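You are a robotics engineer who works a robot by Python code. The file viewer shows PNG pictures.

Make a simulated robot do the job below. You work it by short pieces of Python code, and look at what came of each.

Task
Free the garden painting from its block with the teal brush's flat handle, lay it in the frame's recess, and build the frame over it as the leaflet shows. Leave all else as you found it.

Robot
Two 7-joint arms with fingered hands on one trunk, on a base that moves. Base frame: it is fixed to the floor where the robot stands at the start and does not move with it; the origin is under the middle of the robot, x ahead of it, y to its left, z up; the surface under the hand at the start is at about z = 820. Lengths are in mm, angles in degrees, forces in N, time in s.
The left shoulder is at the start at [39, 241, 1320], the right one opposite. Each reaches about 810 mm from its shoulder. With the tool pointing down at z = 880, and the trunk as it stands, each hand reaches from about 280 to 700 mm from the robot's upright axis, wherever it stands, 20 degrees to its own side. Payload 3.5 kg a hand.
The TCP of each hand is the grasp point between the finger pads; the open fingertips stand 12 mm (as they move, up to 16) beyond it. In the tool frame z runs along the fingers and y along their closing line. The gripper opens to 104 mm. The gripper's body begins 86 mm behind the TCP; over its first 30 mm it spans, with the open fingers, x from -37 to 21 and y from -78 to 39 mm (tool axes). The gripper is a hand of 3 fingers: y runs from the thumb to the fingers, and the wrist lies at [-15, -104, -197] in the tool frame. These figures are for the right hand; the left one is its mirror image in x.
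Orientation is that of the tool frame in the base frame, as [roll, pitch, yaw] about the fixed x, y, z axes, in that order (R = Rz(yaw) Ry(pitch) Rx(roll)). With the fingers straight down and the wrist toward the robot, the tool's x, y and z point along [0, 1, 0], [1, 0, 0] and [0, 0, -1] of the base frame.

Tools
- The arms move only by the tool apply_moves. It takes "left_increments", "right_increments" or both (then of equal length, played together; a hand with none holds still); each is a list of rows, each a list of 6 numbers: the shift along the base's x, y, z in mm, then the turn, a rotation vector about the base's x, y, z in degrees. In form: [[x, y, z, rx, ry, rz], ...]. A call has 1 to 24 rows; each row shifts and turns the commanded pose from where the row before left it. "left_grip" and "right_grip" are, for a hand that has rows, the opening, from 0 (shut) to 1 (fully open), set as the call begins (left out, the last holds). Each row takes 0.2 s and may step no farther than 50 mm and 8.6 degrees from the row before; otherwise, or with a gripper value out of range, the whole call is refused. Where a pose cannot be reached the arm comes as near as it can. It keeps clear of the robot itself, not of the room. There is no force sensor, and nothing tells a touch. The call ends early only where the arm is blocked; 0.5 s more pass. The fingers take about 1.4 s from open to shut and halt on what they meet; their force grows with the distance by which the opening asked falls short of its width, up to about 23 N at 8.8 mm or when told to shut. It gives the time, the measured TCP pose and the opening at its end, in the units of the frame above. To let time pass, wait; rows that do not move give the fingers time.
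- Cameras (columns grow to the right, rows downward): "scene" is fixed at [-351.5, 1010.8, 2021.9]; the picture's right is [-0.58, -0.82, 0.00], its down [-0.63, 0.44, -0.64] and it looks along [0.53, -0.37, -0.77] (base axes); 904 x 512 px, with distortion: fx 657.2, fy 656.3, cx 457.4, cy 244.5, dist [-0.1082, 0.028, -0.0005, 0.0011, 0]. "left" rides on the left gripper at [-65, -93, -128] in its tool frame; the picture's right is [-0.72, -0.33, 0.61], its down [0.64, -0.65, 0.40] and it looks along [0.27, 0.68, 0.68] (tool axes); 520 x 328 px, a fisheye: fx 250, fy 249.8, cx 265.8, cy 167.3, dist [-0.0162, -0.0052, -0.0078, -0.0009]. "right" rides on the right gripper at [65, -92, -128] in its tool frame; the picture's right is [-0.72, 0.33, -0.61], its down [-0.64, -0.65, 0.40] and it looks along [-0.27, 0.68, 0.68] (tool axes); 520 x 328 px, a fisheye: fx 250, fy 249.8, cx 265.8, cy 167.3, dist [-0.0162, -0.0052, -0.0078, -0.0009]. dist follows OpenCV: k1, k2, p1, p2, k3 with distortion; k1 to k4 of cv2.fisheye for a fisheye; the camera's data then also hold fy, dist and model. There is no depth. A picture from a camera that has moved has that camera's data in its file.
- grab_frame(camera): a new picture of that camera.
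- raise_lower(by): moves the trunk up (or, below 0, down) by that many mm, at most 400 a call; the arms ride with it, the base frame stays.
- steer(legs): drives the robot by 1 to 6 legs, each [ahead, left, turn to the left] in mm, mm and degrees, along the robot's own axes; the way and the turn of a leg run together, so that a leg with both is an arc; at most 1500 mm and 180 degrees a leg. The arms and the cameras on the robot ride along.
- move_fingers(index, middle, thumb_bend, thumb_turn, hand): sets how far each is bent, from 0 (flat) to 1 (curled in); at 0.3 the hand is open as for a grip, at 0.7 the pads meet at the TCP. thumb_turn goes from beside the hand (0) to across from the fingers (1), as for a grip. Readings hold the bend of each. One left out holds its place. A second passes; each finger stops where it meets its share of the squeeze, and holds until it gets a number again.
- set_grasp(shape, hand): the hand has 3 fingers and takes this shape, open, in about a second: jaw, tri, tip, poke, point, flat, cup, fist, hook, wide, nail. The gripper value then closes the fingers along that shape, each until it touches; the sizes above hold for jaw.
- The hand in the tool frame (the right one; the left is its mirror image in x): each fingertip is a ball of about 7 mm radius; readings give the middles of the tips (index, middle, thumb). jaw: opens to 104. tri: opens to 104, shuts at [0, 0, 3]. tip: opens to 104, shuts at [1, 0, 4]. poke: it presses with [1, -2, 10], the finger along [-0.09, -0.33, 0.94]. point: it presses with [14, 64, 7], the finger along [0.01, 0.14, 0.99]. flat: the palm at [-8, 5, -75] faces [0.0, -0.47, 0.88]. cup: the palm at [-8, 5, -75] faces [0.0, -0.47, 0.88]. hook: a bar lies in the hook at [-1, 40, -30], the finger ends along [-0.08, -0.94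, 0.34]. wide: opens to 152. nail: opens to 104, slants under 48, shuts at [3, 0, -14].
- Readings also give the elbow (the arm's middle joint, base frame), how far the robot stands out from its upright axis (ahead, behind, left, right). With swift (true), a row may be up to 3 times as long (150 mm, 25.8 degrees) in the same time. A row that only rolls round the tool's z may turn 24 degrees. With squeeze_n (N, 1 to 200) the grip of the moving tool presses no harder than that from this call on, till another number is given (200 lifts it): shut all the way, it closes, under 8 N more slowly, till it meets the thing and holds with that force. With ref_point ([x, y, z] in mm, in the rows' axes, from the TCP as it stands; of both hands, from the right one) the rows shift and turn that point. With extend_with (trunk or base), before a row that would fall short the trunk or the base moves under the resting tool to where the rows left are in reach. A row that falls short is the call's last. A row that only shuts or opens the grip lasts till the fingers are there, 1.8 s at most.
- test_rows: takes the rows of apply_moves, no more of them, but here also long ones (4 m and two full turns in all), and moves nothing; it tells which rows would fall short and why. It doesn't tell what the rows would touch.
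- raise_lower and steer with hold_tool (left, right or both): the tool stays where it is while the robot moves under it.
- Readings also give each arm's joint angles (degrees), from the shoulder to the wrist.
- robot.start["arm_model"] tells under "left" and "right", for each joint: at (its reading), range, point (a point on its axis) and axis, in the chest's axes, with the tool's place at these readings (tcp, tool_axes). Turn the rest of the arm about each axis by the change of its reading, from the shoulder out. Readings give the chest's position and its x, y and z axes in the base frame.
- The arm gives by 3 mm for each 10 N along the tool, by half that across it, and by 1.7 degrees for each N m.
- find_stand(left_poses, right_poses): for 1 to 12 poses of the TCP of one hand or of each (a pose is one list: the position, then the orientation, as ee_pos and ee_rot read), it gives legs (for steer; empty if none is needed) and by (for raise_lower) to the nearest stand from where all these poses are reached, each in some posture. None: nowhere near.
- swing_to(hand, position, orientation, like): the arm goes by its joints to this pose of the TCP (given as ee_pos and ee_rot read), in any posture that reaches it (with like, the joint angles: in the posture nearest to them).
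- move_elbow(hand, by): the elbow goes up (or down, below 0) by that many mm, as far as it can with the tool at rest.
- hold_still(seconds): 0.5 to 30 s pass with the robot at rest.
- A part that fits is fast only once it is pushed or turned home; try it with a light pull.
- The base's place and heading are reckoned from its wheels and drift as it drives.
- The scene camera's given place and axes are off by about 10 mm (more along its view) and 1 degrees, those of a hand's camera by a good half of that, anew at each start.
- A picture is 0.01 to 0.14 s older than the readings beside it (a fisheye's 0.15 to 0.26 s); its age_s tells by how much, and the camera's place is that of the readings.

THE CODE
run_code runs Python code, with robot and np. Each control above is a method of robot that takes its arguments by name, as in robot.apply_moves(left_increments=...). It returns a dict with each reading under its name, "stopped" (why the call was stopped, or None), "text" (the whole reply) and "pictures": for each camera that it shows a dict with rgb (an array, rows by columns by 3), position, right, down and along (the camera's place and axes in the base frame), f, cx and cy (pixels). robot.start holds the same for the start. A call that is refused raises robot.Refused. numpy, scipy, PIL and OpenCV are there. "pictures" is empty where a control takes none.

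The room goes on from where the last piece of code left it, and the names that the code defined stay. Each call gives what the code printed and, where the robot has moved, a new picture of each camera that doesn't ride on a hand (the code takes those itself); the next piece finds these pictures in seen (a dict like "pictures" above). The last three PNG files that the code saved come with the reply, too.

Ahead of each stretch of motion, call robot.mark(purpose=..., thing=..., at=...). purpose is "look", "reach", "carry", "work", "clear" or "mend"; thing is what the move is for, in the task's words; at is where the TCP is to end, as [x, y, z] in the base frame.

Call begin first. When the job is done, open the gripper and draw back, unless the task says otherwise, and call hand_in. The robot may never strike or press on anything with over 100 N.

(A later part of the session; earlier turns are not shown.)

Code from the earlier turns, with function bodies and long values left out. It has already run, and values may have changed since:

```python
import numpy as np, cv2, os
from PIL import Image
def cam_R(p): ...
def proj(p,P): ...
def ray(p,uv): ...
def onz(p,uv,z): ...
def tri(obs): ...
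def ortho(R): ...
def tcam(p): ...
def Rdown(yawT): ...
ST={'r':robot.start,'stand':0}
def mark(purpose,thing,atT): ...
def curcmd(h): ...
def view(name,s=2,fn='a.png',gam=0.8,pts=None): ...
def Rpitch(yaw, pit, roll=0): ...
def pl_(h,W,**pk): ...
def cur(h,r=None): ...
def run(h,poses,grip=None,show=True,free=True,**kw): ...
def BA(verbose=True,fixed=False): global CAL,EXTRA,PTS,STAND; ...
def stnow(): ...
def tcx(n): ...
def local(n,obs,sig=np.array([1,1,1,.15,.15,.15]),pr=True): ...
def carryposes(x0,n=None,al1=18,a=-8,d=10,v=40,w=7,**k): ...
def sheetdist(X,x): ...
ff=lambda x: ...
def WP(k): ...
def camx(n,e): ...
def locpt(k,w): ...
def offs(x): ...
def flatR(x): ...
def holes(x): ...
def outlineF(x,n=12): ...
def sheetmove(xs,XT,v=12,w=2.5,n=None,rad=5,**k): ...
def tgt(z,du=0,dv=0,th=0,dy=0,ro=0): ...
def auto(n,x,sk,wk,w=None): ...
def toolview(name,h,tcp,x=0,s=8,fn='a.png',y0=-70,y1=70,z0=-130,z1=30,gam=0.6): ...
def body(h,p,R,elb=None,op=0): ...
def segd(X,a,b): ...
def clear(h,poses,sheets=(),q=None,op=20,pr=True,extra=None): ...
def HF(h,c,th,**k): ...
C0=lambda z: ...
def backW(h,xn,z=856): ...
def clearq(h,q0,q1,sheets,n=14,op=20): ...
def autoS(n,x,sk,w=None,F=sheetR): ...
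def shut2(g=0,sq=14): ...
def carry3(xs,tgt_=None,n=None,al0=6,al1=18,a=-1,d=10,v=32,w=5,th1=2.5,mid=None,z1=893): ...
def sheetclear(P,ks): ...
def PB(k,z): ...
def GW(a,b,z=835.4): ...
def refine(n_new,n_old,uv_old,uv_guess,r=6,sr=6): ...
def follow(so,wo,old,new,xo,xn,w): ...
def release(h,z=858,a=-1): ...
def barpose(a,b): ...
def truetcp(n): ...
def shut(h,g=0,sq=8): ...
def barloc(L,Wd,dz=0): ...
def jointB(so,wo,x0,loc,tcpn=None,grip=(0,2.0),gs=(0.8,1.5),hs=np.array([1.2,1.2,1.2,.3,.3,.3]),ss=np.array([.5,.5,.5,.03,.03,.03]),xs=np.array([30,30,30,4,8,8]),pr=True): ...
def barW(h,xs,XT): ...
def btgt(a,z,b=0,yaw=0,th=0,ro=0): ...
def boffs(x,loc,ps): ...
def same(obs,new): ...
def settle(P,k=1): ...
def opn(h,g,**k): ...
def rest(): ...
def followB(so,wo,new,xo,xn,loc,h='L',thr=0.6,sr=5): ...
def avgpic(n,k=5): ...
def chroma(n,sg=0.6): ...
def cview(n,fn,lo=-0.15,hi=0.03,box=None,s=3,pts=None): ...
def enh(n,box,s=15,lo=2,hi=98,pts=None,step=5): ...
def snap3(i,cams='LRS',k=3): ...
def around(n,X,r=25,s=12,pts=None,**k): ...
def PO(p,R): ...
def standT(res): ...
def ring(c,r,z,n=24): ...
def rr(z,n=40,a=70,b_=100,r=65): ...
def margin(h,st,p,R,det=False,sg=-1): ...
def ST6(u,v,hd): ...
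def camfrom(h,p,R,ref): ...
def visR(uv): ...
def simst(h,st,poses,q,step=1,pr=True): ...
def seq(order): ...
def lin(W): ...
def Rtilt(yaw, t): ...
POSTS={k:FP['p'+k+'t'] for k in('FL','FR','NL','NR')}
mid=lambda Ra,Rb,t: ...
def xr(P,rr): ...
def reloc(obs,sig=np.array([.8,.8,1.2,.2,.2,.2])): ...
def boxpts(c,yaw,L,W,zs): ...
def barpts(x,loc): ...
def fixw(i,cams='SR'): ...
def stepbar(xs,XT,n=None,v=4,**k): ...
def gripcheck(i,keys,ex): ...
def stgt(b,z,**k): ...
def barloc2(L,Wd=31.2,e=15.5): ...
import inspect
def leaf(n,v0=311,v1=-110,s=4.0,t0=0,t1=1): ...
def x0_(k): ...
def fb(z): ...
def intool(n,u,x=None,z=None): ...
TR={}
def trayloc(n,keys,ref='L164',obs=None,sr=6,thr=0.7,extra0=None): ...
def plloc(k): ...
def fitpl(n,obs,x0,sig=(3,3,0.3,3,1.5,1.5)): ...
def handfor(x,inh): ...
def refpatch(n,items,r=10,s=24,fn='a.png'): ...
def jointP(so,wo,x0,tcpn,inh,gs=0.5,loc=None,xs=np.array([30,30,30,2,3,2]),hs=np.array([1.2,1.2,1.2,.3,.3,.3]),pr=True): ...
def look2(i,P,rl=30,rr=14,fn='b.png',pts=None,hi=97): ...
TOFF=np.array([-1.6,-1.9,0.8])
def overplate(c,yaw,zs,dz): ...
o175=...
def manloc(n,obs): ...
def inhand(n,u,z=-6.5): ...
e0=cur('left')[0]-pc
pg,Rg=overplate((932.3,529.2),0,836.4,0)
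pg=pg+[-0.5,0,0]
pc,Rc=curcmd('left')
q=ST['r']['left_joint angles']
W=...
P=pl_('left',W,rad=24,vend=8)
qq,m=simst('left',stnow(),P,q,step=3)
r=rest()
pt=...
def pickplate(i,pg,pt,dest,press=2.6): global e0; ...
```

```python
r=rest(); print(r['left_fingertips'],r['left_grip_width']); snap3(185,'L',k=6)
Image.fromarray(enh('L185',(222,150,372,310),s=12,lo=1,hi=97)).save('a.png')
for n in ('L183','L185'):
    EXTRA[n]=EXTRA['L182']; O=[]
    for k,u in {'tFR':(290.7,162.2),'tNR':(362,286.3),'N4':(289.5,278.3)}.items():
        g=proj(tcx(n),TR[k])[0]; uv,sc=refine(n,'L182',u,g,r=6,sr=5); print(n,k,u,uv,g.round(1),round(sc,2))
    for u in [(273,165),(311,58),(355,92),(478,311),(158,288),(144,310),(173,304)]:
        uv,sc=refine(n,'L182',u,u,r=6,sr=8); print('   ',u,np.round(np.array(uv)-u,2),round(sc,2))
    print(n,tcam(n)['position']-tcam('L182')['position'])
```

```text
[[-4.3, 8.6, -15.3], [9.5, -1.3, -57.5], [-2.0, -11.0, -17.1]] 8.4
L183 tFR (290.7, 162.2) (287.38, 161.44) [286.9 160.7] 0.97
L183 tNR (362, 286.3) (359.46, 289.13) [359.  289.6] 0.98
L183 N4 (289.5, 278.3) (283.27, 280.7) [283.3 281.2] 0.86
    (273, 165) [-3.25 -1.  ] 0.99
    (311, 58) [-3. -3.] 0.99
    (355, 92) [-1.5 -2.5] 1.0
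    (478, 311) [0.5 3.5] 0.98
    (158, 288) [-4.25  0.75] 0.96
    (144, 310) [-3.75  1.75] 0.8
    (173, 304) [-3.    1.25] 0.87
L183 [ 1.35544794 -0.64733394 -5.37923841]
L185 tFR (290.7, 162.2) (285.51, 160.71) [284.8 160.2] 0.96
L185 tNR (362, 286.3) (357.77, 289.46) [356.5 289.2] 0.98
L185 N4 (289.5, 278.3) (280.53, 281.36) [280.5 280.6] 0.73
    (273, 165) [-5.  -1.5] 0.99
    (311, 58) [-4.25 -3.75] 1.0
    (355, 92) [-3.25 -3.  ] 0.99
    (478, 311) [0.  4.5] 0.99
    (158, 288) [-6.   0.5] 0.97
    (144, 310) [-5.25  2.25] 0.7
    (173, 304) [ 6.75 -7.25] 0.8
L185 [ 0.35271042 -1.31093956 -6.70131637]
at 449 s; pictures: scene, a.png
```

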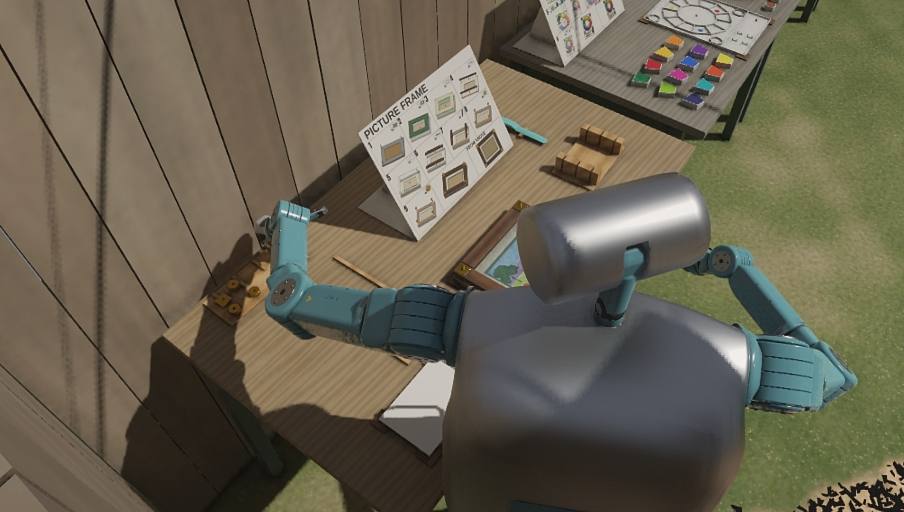

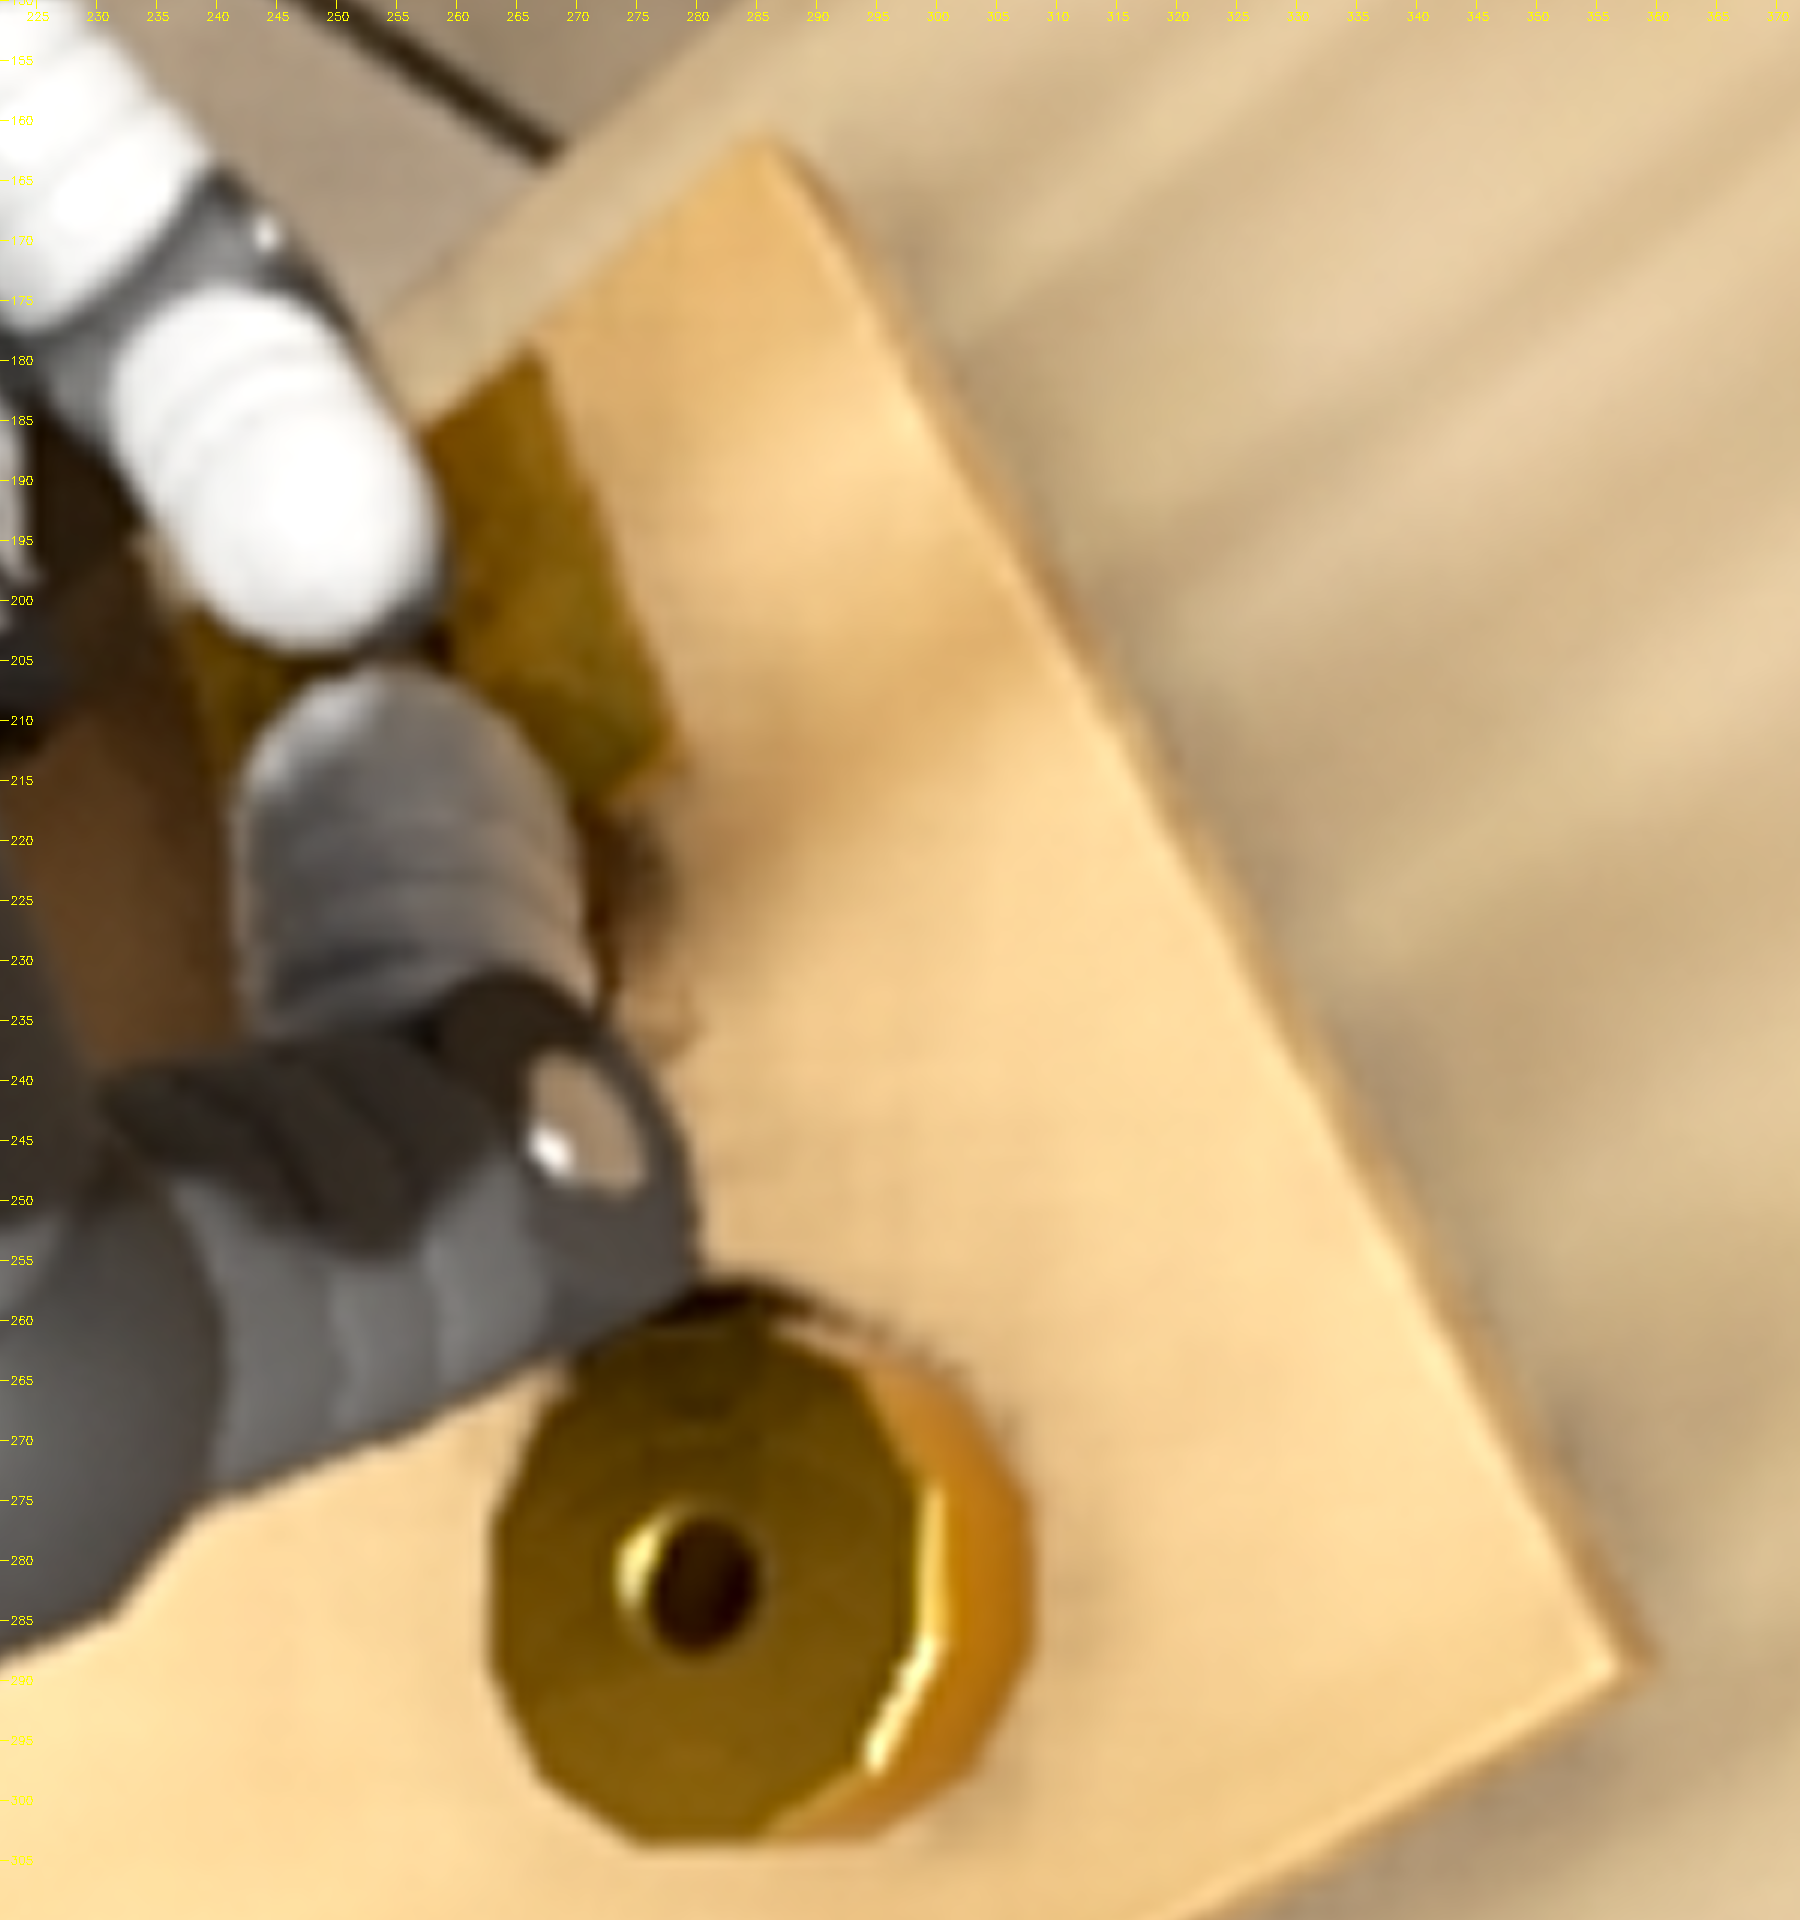

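```python
pc,Rc=curcmd('left')
mark('mend','corner plate',tuple(pg))
r=run('left',[(pc+[0,0,6],Rc)],free=False)
r=run('left',[(pc+[0,0,8],Rpitch(0,1.2)),(pc+[0,0,8.5],Rpitch(0,0.9))],grip=0.2725,free=False); r=rest(); print(r['left_fingertips'],r['left_grip_width'])
snap3(186,'L',k=6); Image.fromarray(enh('L186',(222,150,332,270),s=15,lo=1,hi=95)).save('b.png')
EXTRA['L186']=EXTRA['L182']
for k,u in {'tFR':(290.7,162.2),'tNR':(362,286.3),'N4':(289.5,278.3)}.items():
    g=proj(tcx('L186'),TR[k])[0]; uv,sc=refine('L186','L182',u,g,r=6,sr=5); print(k,u,uv,g.round(1),round(sc,2))
```

```text
left t 449.8 [933.7 531.8 833.5] z [ 0.031  0.001 -1.   ] y [ 1.    -0.     0.031] w 4.7 elb [ 610.  717. 1090.] q [28, 57, -17, 56, 27, -54, 57]
   err [-0.5 -0.8 -0.3] [ 0.05 -0.23 -0.01]
left t 450.6 [933.7 532.4 835.7] z [ 0.018  0.003 -1.   ] y [ 1.    -0.     0.018] w 28.0 elb [ 611.  716. 1091.] q [28, 57, -17, 55, 28, -55, 56]
   err [-0.4 -0.2 -0.7] [ 0.15 -0.16 -0.02]
[[-1.8, 22.1, -12.2], [9.0, -2.1, -46.4], [-1.3, -22.1, -15.3]] 28.4
tFR (290.7, 162.2) (290.68, 163.32) [290.2 163.8] 0.92
tNR (362, 286.3) (362.15, 288.02) [361.4 288.3] 0.98
N4 (289.5, 278.3) (289.37, 280.34) [289.1 281.1] 0.8
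at 451 s; pictures: scene, b.png
```

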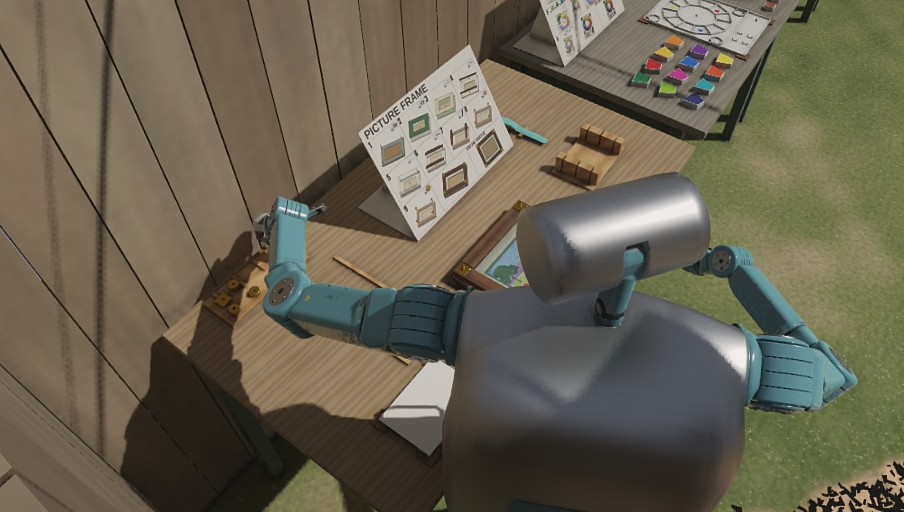

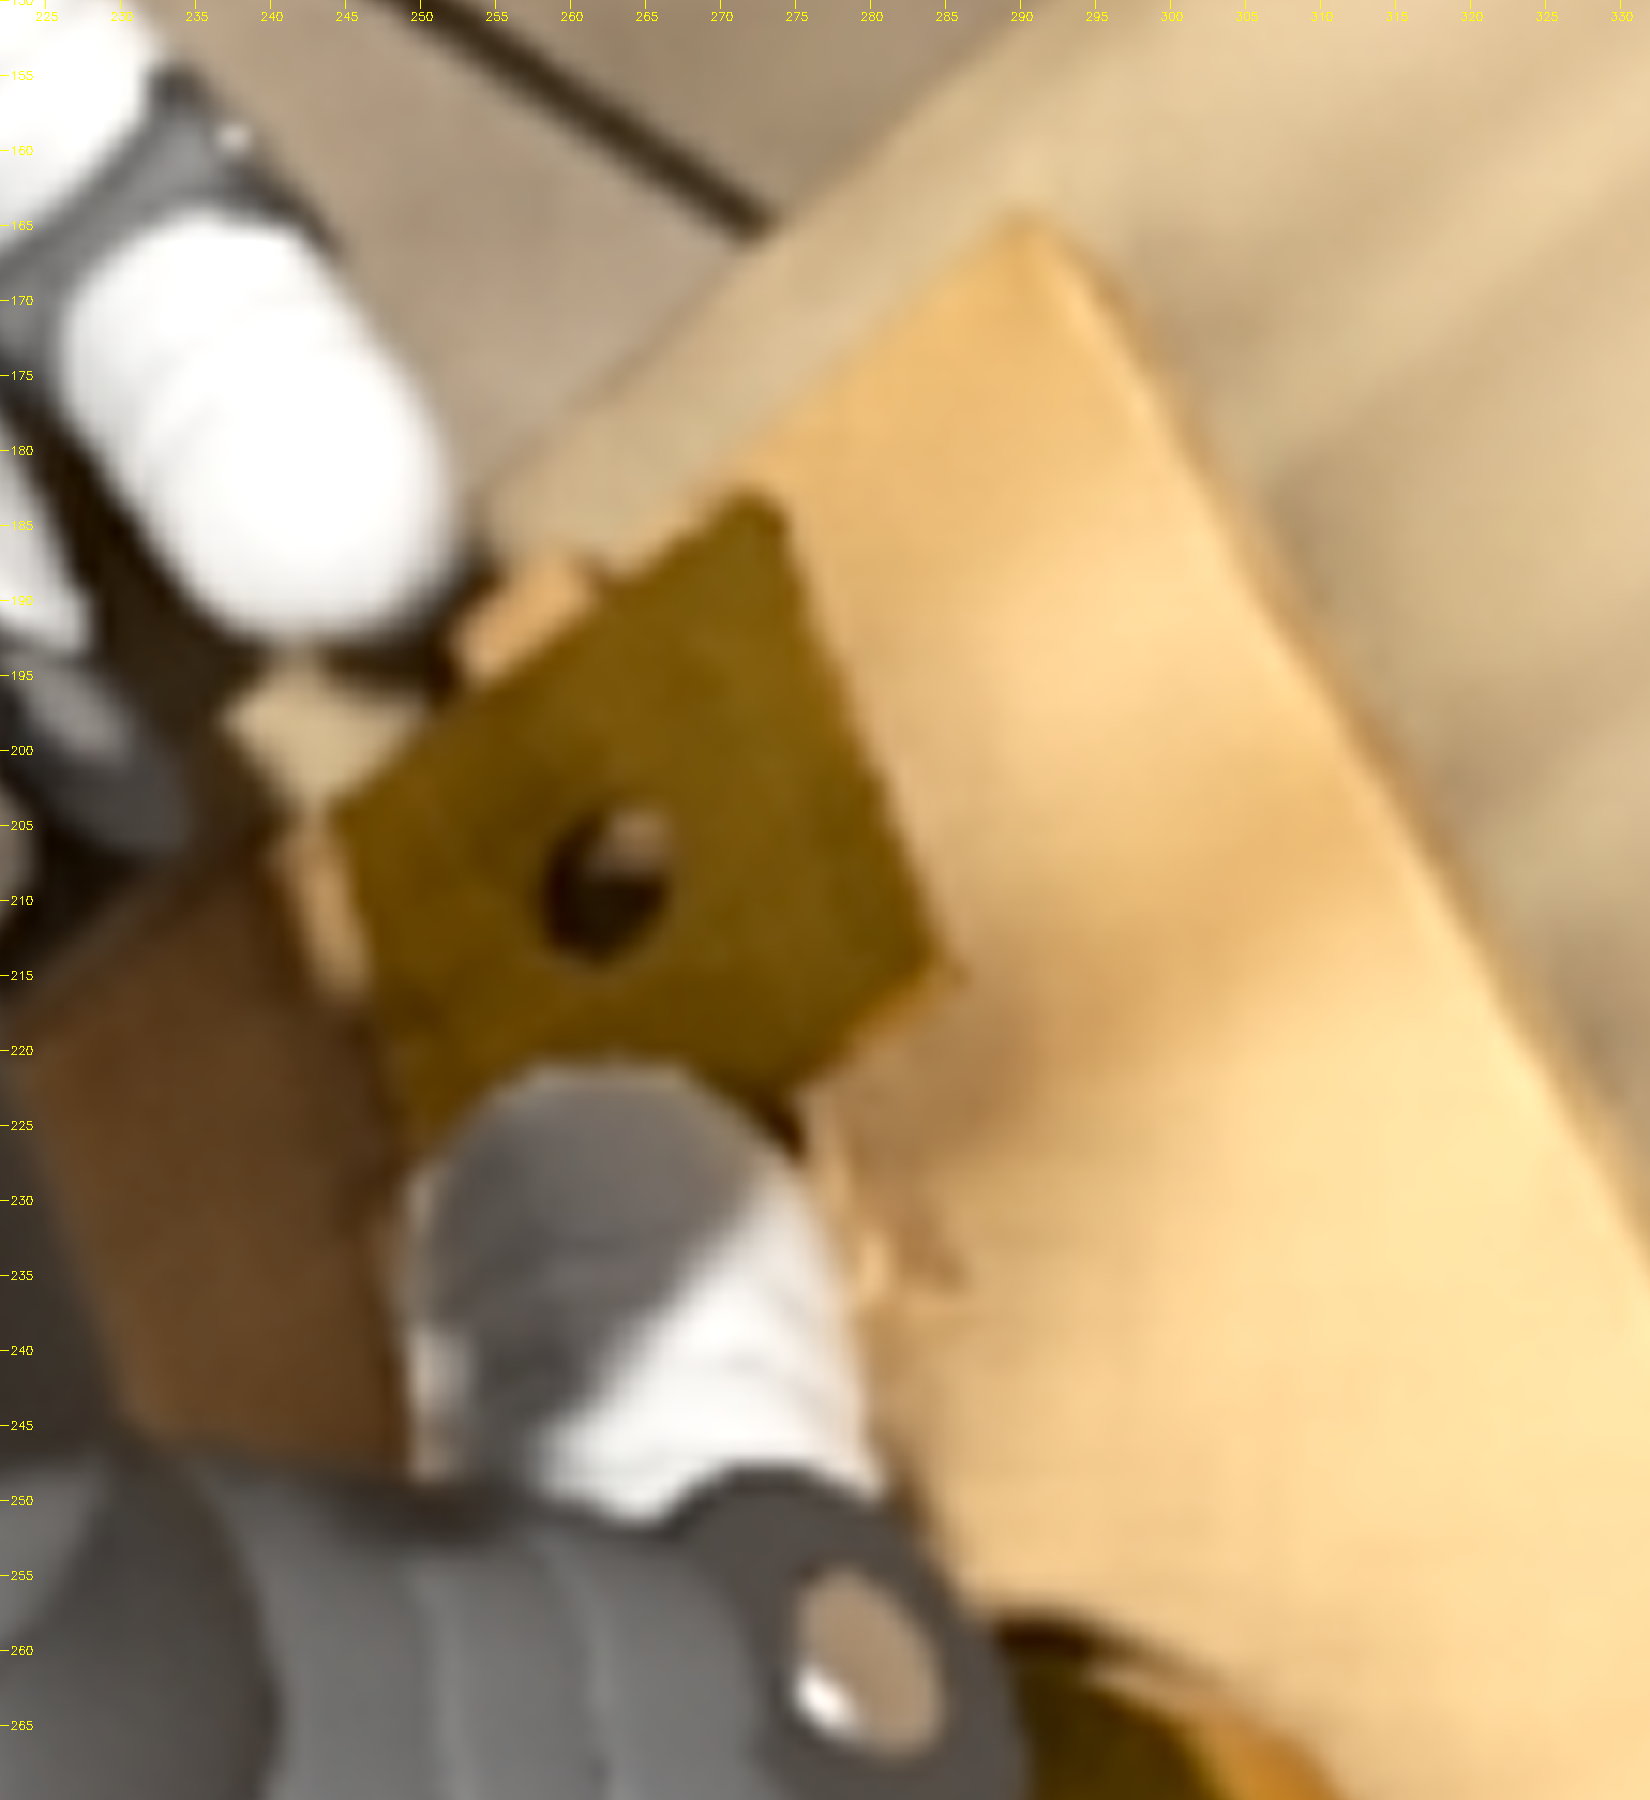

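```python
pt,Rt=manloc('L186',{'tFR':(290.7,163.3),'tNR':(362.15,288),'N4':(289.4,280.4)})
for n,o in (('L186',{'h':(262.5,209),'FR':(272.3,182.2),'FL':(243.3,204),'NR':(285.7,214.5)}),('L182',{'h':(263.5,209.1),'FR':(271.6,181.8),'FL':(243.3,206.2),'NR':(287,212.6)})):
    X={k:onz(tcx(n),u,838)[0] for k,u in o.items()}; print({k:v.round(1).tolist() for k,v in X.items()})
    a=X['FR']-X['NR']; b=X['FL']-X['FR']; print(np.degrees(np.arctan2(a[1],a[0])),np.degrees(np.arctan2(b[1],b[0]))-90)
print(onz(tcx('L186'),(259,186.5),836.4),onz(tcx('L186'),(281,234.5),836.4))
# geometry of the thumb's last joint over the nut
print('N4 top from L175/L185/L164:',tri([(tcx('L175'),(309.3,193.6)),(tcx('L164'),(393.2,235.3)),(tcx('L186'),(289.4,280.4))]))
```

```text
L186 extra [ 1.34  0.88 -2.04 -0.03 -0.04  0.09] res 0.23
true [931.6 531.1 836.2] cmd [934.1 532.6 836.4] off [-2.5 -1.5 -0.2] rot [ 0.04 -0.23 -0.  ]
{'h': [934.2, 529.4, 838.0], 'FR': [946.6, 514.5, 838.0], 'FL': [949.0, 542.3, 838.0], 'NR': [919.2, 516.1, 838.0]}
-3.383745635838984 -4.888095781310852
{'h': [932.5, 529.1, 838.0], 'FR': [946.3, 515.3, 838.0], 'FL': [946.3, 543.3, 838.0], 'NR': [918.6, 515.2, 838.0]}
0.2571659037891865 0.05196390934786166
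[[953.31706137 525.78022721 836.4       ]] [[910.73911577 525.42172358 836.4       ]]
N4 top from L175/L185/L164: (array([880.0910591 , 529.57570864, 842.53383218]), [array([0.4, 0.1]), array([-0.1, -0.1]), array([-0.4,  0.2])])
at 451 s; pictures: none, as the robot has not moved
```

```python
def camz(n,obs):
    c=local(n,[(X,u) for X,u in obs],sig=np.array([2,2,2,.3,.3,.3]),pr=True); 
    Rc_=ortho(cam_R(tcx(n))); # nominal tool pose from the camera
    return c['position'],Rc_
p,R=cur('left'); ct=tcam('L186'); Rct=ortho(cam_R(ct))@R; oc=np.array([-65.5,-91.3,-124.6])
def tool_from_cam(n):
    Rc_=ortho(cam_R(tcx(n))); Rt_=Rc_.T@Rct; return tcx(n)['position']-Rt_@oc,Rt_
camz('L183',[(TR['tFR'],(287.38,161.44)),(TR['tNR'],(359.46,289.13)),(TR['N4'],(283.27,280.7)),(TR['P1'],(258.5,209.3)),(TR['P1FR'],(267.6,181.3)),(TR['P1FL'],(238.7,205.3)),(TR['P1NR'],(282,213))])
camz('L185',[(TR['tFR'],(285.51,160.71)),(TR['tNR'],(357.77,289.46)),(TR['N4'],(280.4,281.6))])
O=[]
for k,u in o175.items():
    if k[:2]!='P4': O.append((TR[k],refine('L176','L175',u,proj(camx('L176',EXTRA['L175']),TR[k])[0],r=5,sr=5)[0]))
camz('L176',O+[(TR['P4'],(257.5,210.3)),(TR['P4NR'],(281.3,214.2))])
for n,zs in (('L168',836.4),('L169',836.4),('L176',828.7),('L183',836.4),('L185',836.4)):
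    p_,R_=tool_from_cam(n); print(n,p_.round(1),'pitch',np.degrees(R_[2,1]).round(2),'nail z idx/thumb',[((p_+R_@np.array([-2,y,-5.8]))[2]-zs).round(2) for y in (16,-16)])
for n,ui,ut in (('L168',(241.7,182.5),(262.5,233.5)),('L183',(241.7,182.5),(262.5,235)),('L184',(246.3,190.7),(257.5,223)),('L185',(248,193.8),(256,219.7)),('L166',(244.5,186.5),(259.7,227)),('L169',(244,185.3),(261.3,231))):
    o_=[]
    for u,x in ((ui,-2.7),(ut,-2)):
        d=Rct.T@(ortho(cam_R(ct))@ray(ct,u)[0]); o_.append((oc+d*(x-oc[0])/d[0]).round(1))
    print(n,o_)
```

```text
L183 extra [ 1.08  0.64 -3.08 -0.17 -0.09  0.1 ] res 1.12
L185 extra [ 1.4   0.87 -1.72 -0.27 -0.02 -0.02] res 0.66
L176 extra [ 0.97 -0.75 -3.12  0.36 -0.03 -0.22] res 0.69
L168 [932.1 591.  830.2] pitch 1.48 nail z idx/thumb [np.float64(0.0), np.float64(-0.83)]
L169 [932.1 591.3 830.2] pitch 1.48 nail z idx/thumb [np.float64(0.05), np.float64(-0.77)]
L176 [891.3 570.4 822.4] pitch 1.29 nail z idx/thumb [np.float64(-0.17), np.float64(-0.89)]
L183 [932.5 531.1 831. ] pitch 1.92 nail z idx/thumb [np.float64(0.95), np.float64(-0.12)]
L185 [933.  530.7 829. ] pitch 2.13 nail z idx/thumb [np.float64(-1.01), np.float64(-2.2)]
L168 [array([ -2.7,  19.8, -16. ]), array([ -2. , -21.2, -14.5])]
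L183 [array([ -2.7,  19.8, -16. ]), array([ -2. , -22.4, -15.2])]
L184 [array([ -2.7,  12.9, -14.3]), array([ -2. , -13.7, -15.3])]
L185 [array([ -2.7,  10.3, -13.8]), array([ -2. , -11.2, -15.4])]
L166 [array([ -2.7,  16.7, -14.5]), array([ -2. , -16.5, -14.7])]
L169 [array([ -2.7,  17.8, -14.5]), array([ -2. , -19.4, -14.7])]
at 451 s; pictures: none, as the robot has not moved
```

```python
Rg=Rpitch(-3.5,0.5); pg=np.array([934.0,529.2,838.0])-Rg@np.array([-2.0,0.6,-7.6]); d=pg-pt; print(d)
pc,Rc=curcmd('left'); e0=cur('left')[0]-pc
r=run('left',[(pc+[d[0],d[1],d[2]*0.45],Rg),(pc+d+[0,0,-0.5],Rg),(pc+d+[0,0,-2.8],Rg)],free=False); e=cur('left')[0]-curcmd('left')[0]-e0; print('contact',e.round(2))
snap3(187,'L',k=6); Image.fromarray(enh('L187',(222,165,302,255),s=20,lo=1,hi=90)).save('b.png')
EXTRA['L187']=EXTRA['L186']; O=[]
for k,u in {'tFR':(290.7,162.2),'tNR':(362,286.3),'N4':(289.5,278.3)}.items():
    g=proj(tcx('L187'),TR[k])[0]; uv,sc=refine('L187','L182',u,g,r=6,sr=5); print(k,u,uv,g.round(1),round(sc,2)); O.append((TR[k],uv))
for u in [(262.5,209),(272.3,182.2),(243.3,204)]:
    X=onz(tcx('L186'),u,838)[0]; uv,sc=refine('L187','L186',u,proj(tcx('L187'),X)[0],r=5,sr=4); print(uv,round(sc,2)); O.append((X,uv))
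camz('L187',O); p_,R_=tool_from_cam('L187'); print(p_.round(1),'pitch',np.degrees(R_[2,1]).round(2),'nail z idx/thumb',[((p_+R_@np.array([-2,y,-5.8]))[2]-836.4).round(2) for y in (16,-16)])
```

```text
[ 1.96724176  0.16077817 -5.792455  ]
left t 452.0 [936.3 531.9 829.4] z [ 0.009  0.    -1.   ] y [ 0.998 -0.061  0.009] w 28.4 elb [ 611.  713. 1094.] q [29, 56, -17, 52, 31, -52, 50]
   err [ 0.3 -0.9  1.7] [ 0.04 -0.03 -0.02]
contact [ 0.36 -0.48  1.91]
tFR (290.7, 162.2) (285.37, 161.49) [284.6 161. ] 0.92
tNR (362, 286.3) (367.29, 284.8) [367.3 284.1] 0.97
N4 (289.5, 278.3) (289.6, 278.91) [290.1 281.2] 0.81
(253.69, 212.93) 0.71
(266.84, 181.12) 0.97
(239.5, 203.49) 0.9
L187 extra [ 1.6   0.94 -2.22 -0.1   0.17  0.36] res 4.29
[934.6 531.4 829.9] pitch 0.86 nail z idx/thumb [np.float64(-0.42), np.float64(-0.9)]
at 452 s; pictures: scene, b.png
```

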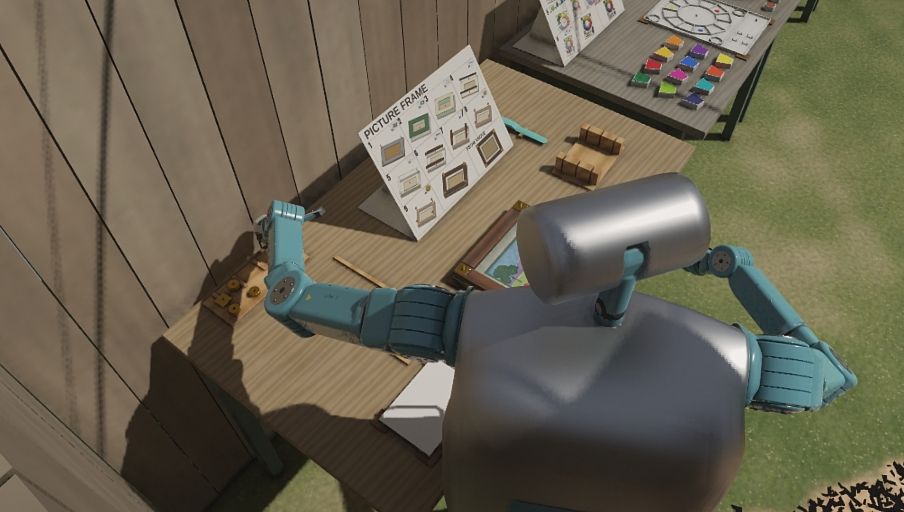

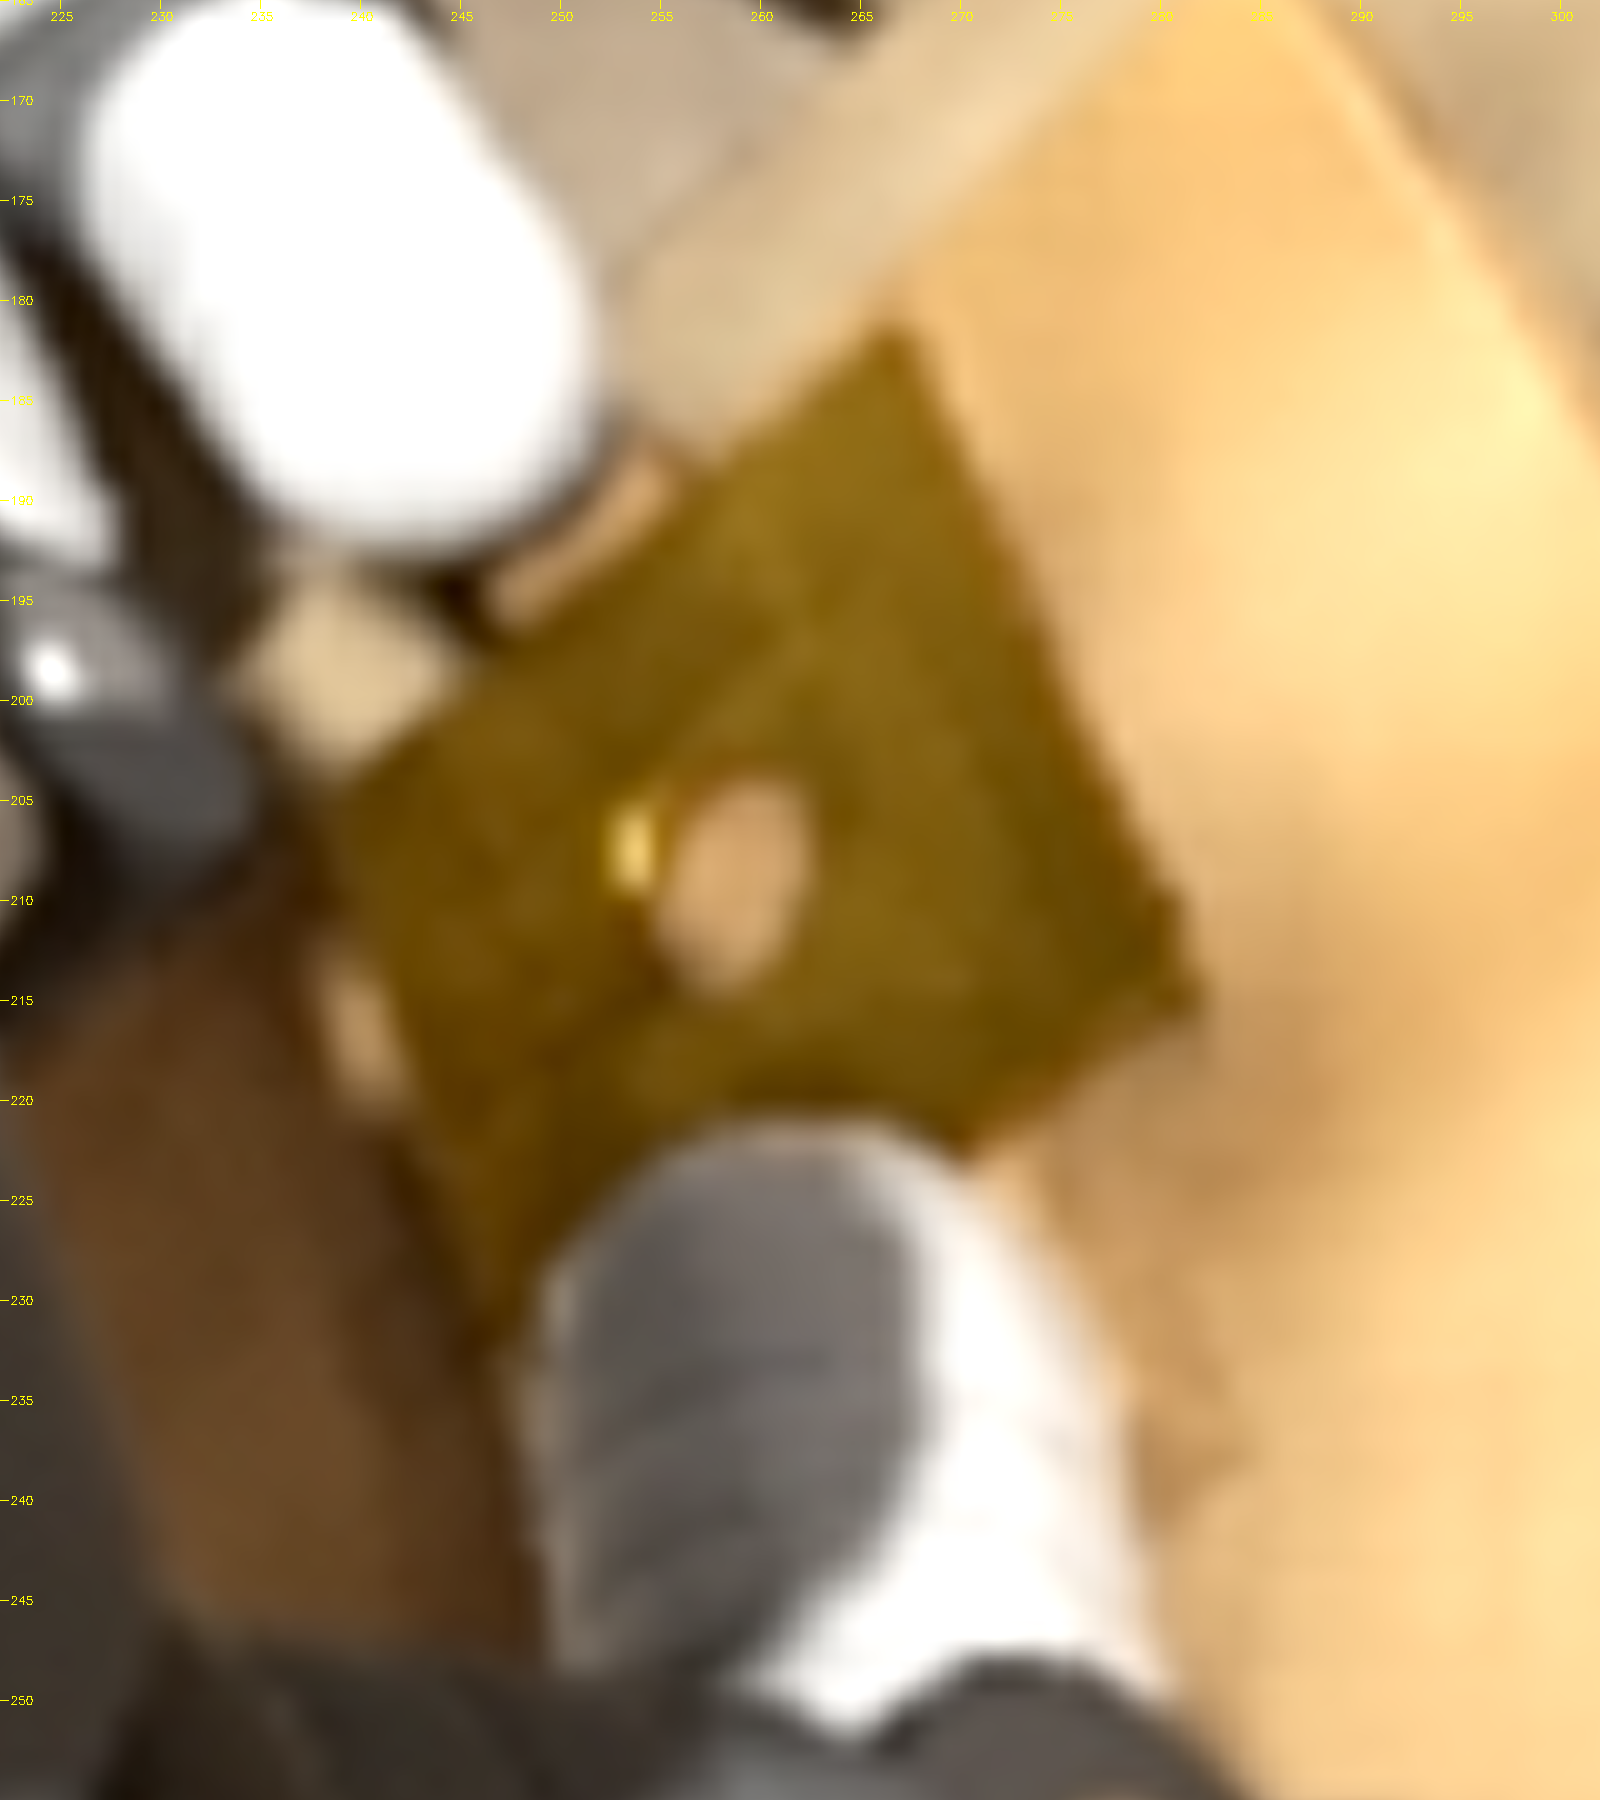

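```python
def shutlift(i,dest):
    r=shut('left',0,5); print(r['left_grip_width'])
    t=np.array(r['left_fingertips']); sp=t[0,1]-t[2,1]
    if sp>35.5:
        mark('carry','corner plate',tuple(dest))
        pc,Rc=curcmd('left')
        r=run('left',[(pc+[0,0,z],Rc) for z in (4,11,19)],free=False); r=rest(); print(r['left_fingertips'],r['left_grip_width'])
    snap3(i,'L',k=6); Image.fromarray(enh('L%d'%i,(222,165,302,255),s=18,lo=1,hi=90)).save('b.png')
shutlift(188,POSTS['NR']+[0,0,-21])
```

```text
left t 453.1 [936.  532.  828.5] z [ 0.009  0.001 -1.   ] y [ 0.998 -0.06   0.009] w 23.8 elb [ 609.  712. 1094.] q [29, 56, -17, 52, 31, -52, 50]
  tips [[-2.8, 19.5, -14.0], [9.1, -3.4, -52.4], [-1.6, -20.4, -15.3]]
23.8
left t 454.1 [935.5 532.3 845.3] z [ 0.008  0.002 -1.   ] y [ 0.998 -0.06   0.008] w 23.4 elb [ 614.  721. 1098.] q [28, 58, -16, 56, 32, -54, 51]
   err [-0.5 -0.5 -1.5] [0.13 0.01 0.08]
[[-2.8, 19.5, -14.0], [8.9, -2.6, -57.2], [-1.6, -20.4, -15.3]] 23.4
at 455 s; pictures: scene, b.png
```

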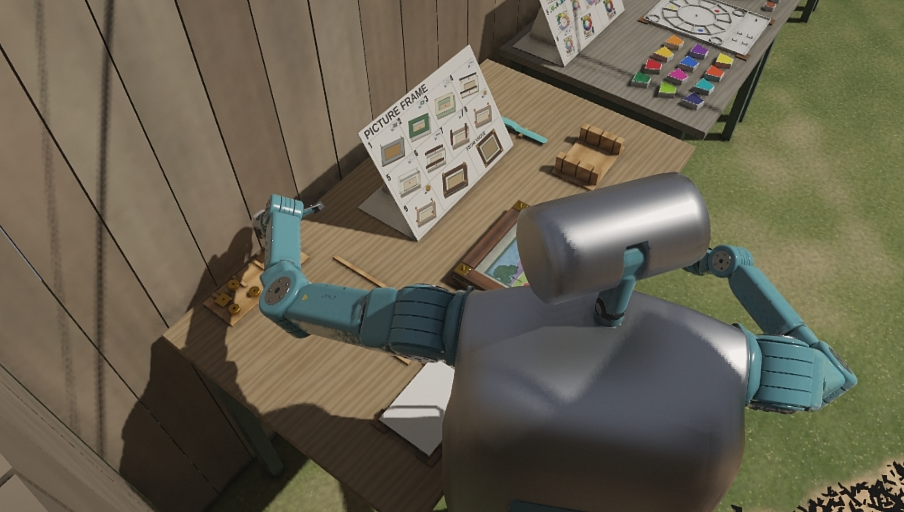

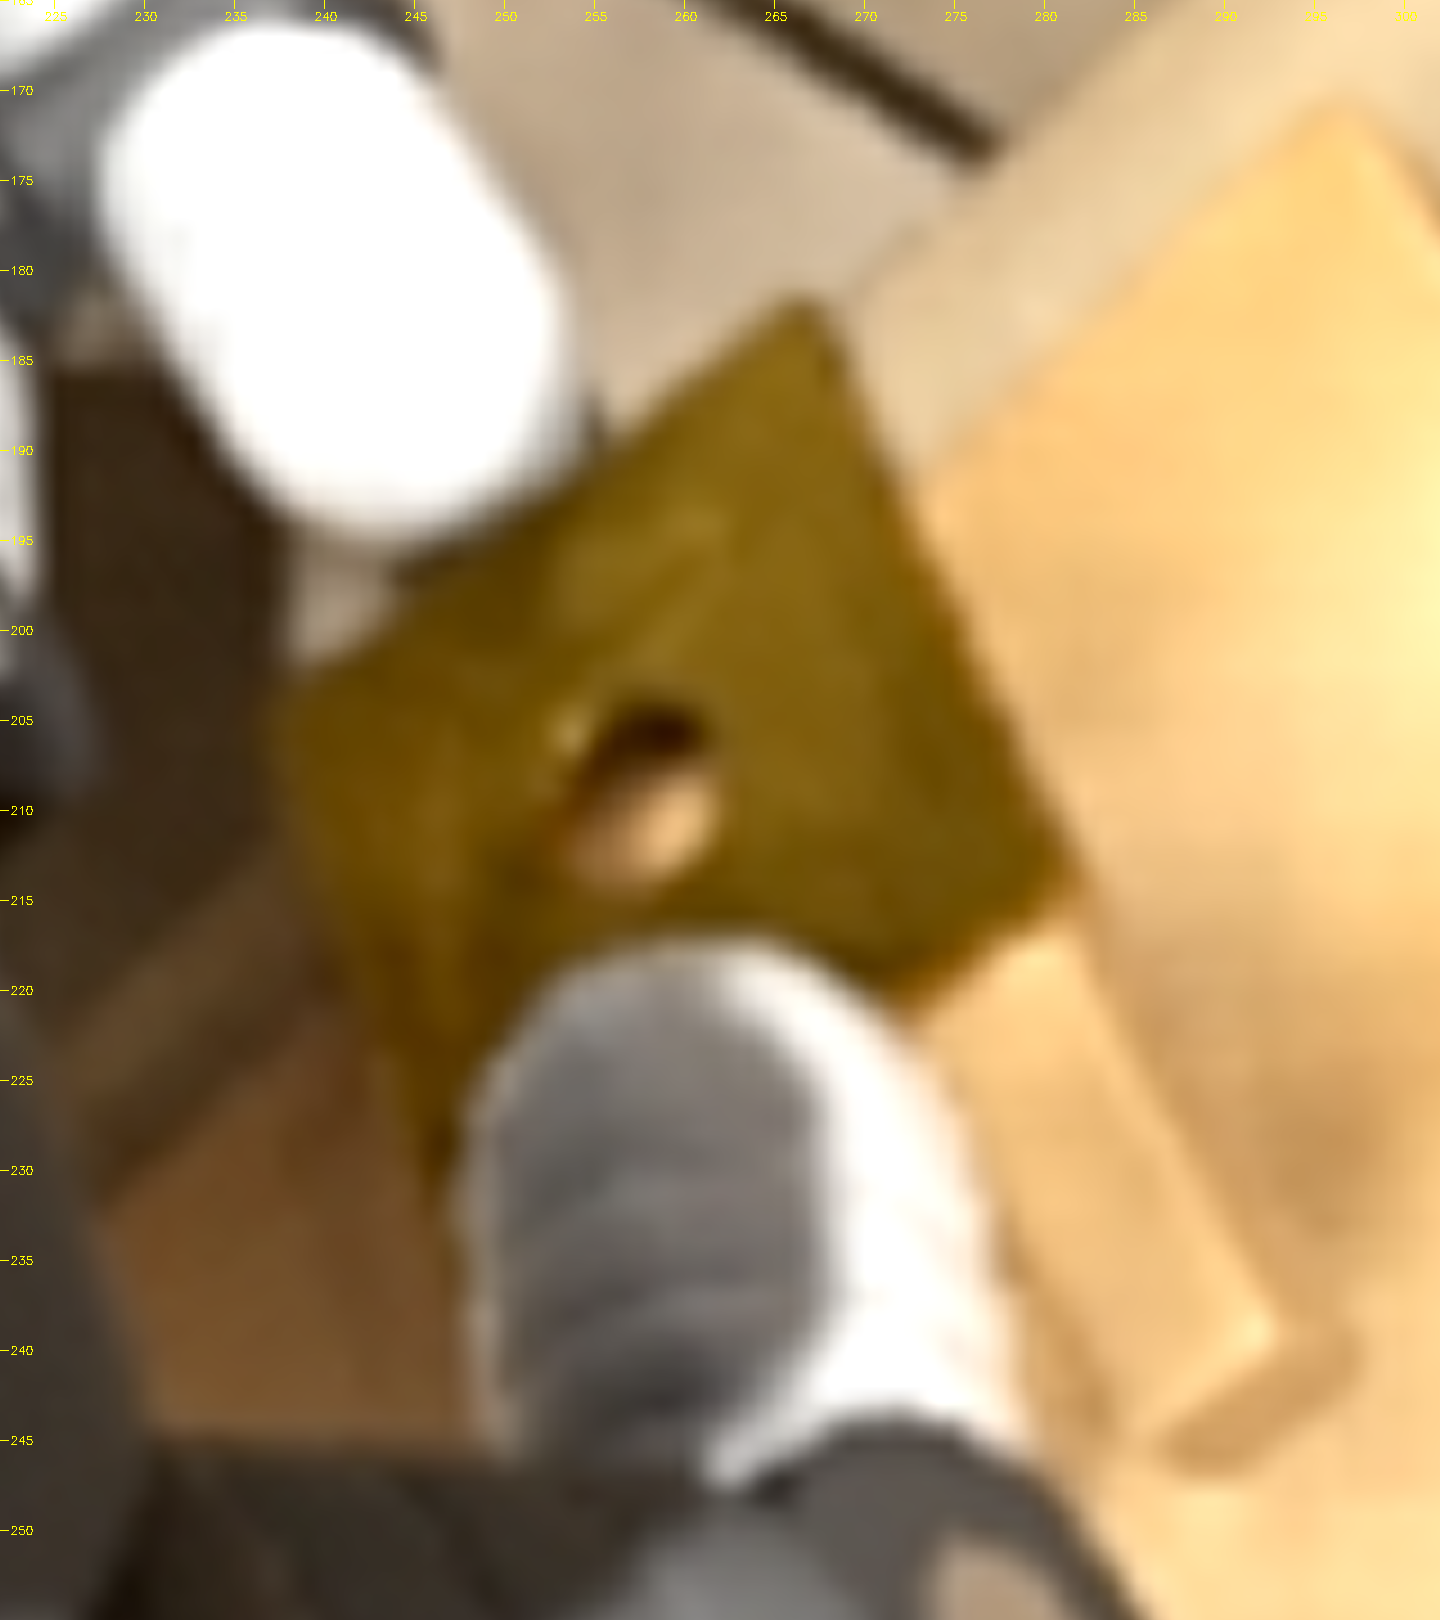

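```python
INH3=(np.array([-1.6,0.5,-7.4]),Rpitch(0.8,1.0).T)
xt=np.r_[POSTS['NR'][:2],872.7+1.6+4.2,0,-90.12,0]; ph,Rh=handfor(xt,INH3); ph=ph+[0.4,1.0,0]; print(ph,Rh.round(3))
pc,Rc=curcmd('left'); q=ST['r']['left_joint angles']
W=[(pc+[-8,-3,28],Rc),((770,465,893),Rdown(-14)),((600,370,900),Rdown(-55)),((450,220,900),Rdown(-80)),(ph+[0,0,24],Rh),(ph,Rh)]
P=pl_('left',W,v=34,w=6.5,rad=30,vend=7); print(len(P)); qq,m=simst('left',stnow(),P,q,step=3); print(m)
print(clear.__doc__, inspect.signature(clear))
if m[0]>8 and m[1]>22 and m[2]>28 and m[3]>150:
    mark('carry','corner plate',tuple(ph+[0,0,-21]))
    r=run('left',P,free=False); r=rest(); print(r['left_fingertips'],r['left_grip_width'])
    snap3(189,'LR',k=6); EXTRA['R189']=EXTRA['R172']; EXTRA['L189']=np.zeros(6)
    view('L189',s=3,fn='a.png'); look2(189,POSTS['NR'],rl=35,rr=25)
```

```text
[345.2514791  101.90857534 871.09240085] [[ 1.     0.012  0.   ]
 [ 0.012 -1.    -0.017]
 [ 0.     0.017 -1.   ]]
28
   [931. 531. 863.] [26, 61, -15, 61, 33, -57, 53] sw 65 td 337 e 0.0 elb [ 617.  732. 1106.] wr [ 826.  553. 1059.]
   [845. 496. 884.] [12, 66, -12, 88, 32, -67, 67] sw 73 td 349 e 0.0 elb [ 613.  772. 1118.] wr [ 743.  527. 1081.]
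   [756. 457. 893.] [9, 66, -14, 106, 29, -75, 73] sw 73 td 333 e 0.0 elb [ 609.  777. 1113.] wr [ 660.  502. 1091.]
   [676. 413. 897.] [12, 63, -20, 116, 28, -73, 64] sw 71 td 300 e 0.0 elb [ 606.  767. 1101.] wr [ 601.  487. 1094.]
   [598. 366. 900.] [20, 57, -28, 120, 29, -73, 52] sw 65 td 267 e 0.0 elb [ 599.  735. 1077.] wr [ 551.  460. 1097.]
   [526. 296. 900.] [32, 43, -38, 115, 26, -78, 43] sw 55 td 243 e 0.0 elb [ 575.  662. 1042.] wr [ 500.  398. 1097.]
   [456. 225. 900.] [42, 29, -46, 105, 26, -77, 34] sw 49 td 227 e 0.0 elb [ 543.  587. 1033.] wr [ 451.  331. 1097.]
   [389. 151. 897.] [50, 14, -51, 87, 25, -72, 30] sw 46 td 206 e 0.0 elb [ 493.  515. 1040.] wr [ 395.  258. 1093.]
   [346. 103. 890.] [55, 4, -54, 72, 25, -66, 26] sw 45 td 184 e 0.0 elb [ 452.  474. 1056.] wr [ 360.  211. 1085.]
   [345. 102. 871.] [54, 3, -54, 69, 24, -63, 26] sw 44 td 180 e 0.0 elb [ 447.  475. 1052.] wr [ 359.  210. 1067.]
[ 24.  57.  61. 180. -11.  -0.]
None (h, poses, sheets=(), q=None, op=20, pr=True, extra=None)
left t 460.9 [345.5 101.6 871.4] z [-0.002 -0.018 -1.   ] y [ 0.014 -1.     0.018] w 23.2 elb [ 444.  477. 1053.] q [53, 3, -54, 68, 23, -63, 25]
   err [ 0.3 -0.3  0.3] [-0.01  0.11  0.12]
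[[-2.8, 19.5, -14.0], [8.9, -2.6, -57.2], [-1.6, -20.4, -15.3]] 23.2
at 461 s; pictures: scene, a.png, b.png
```

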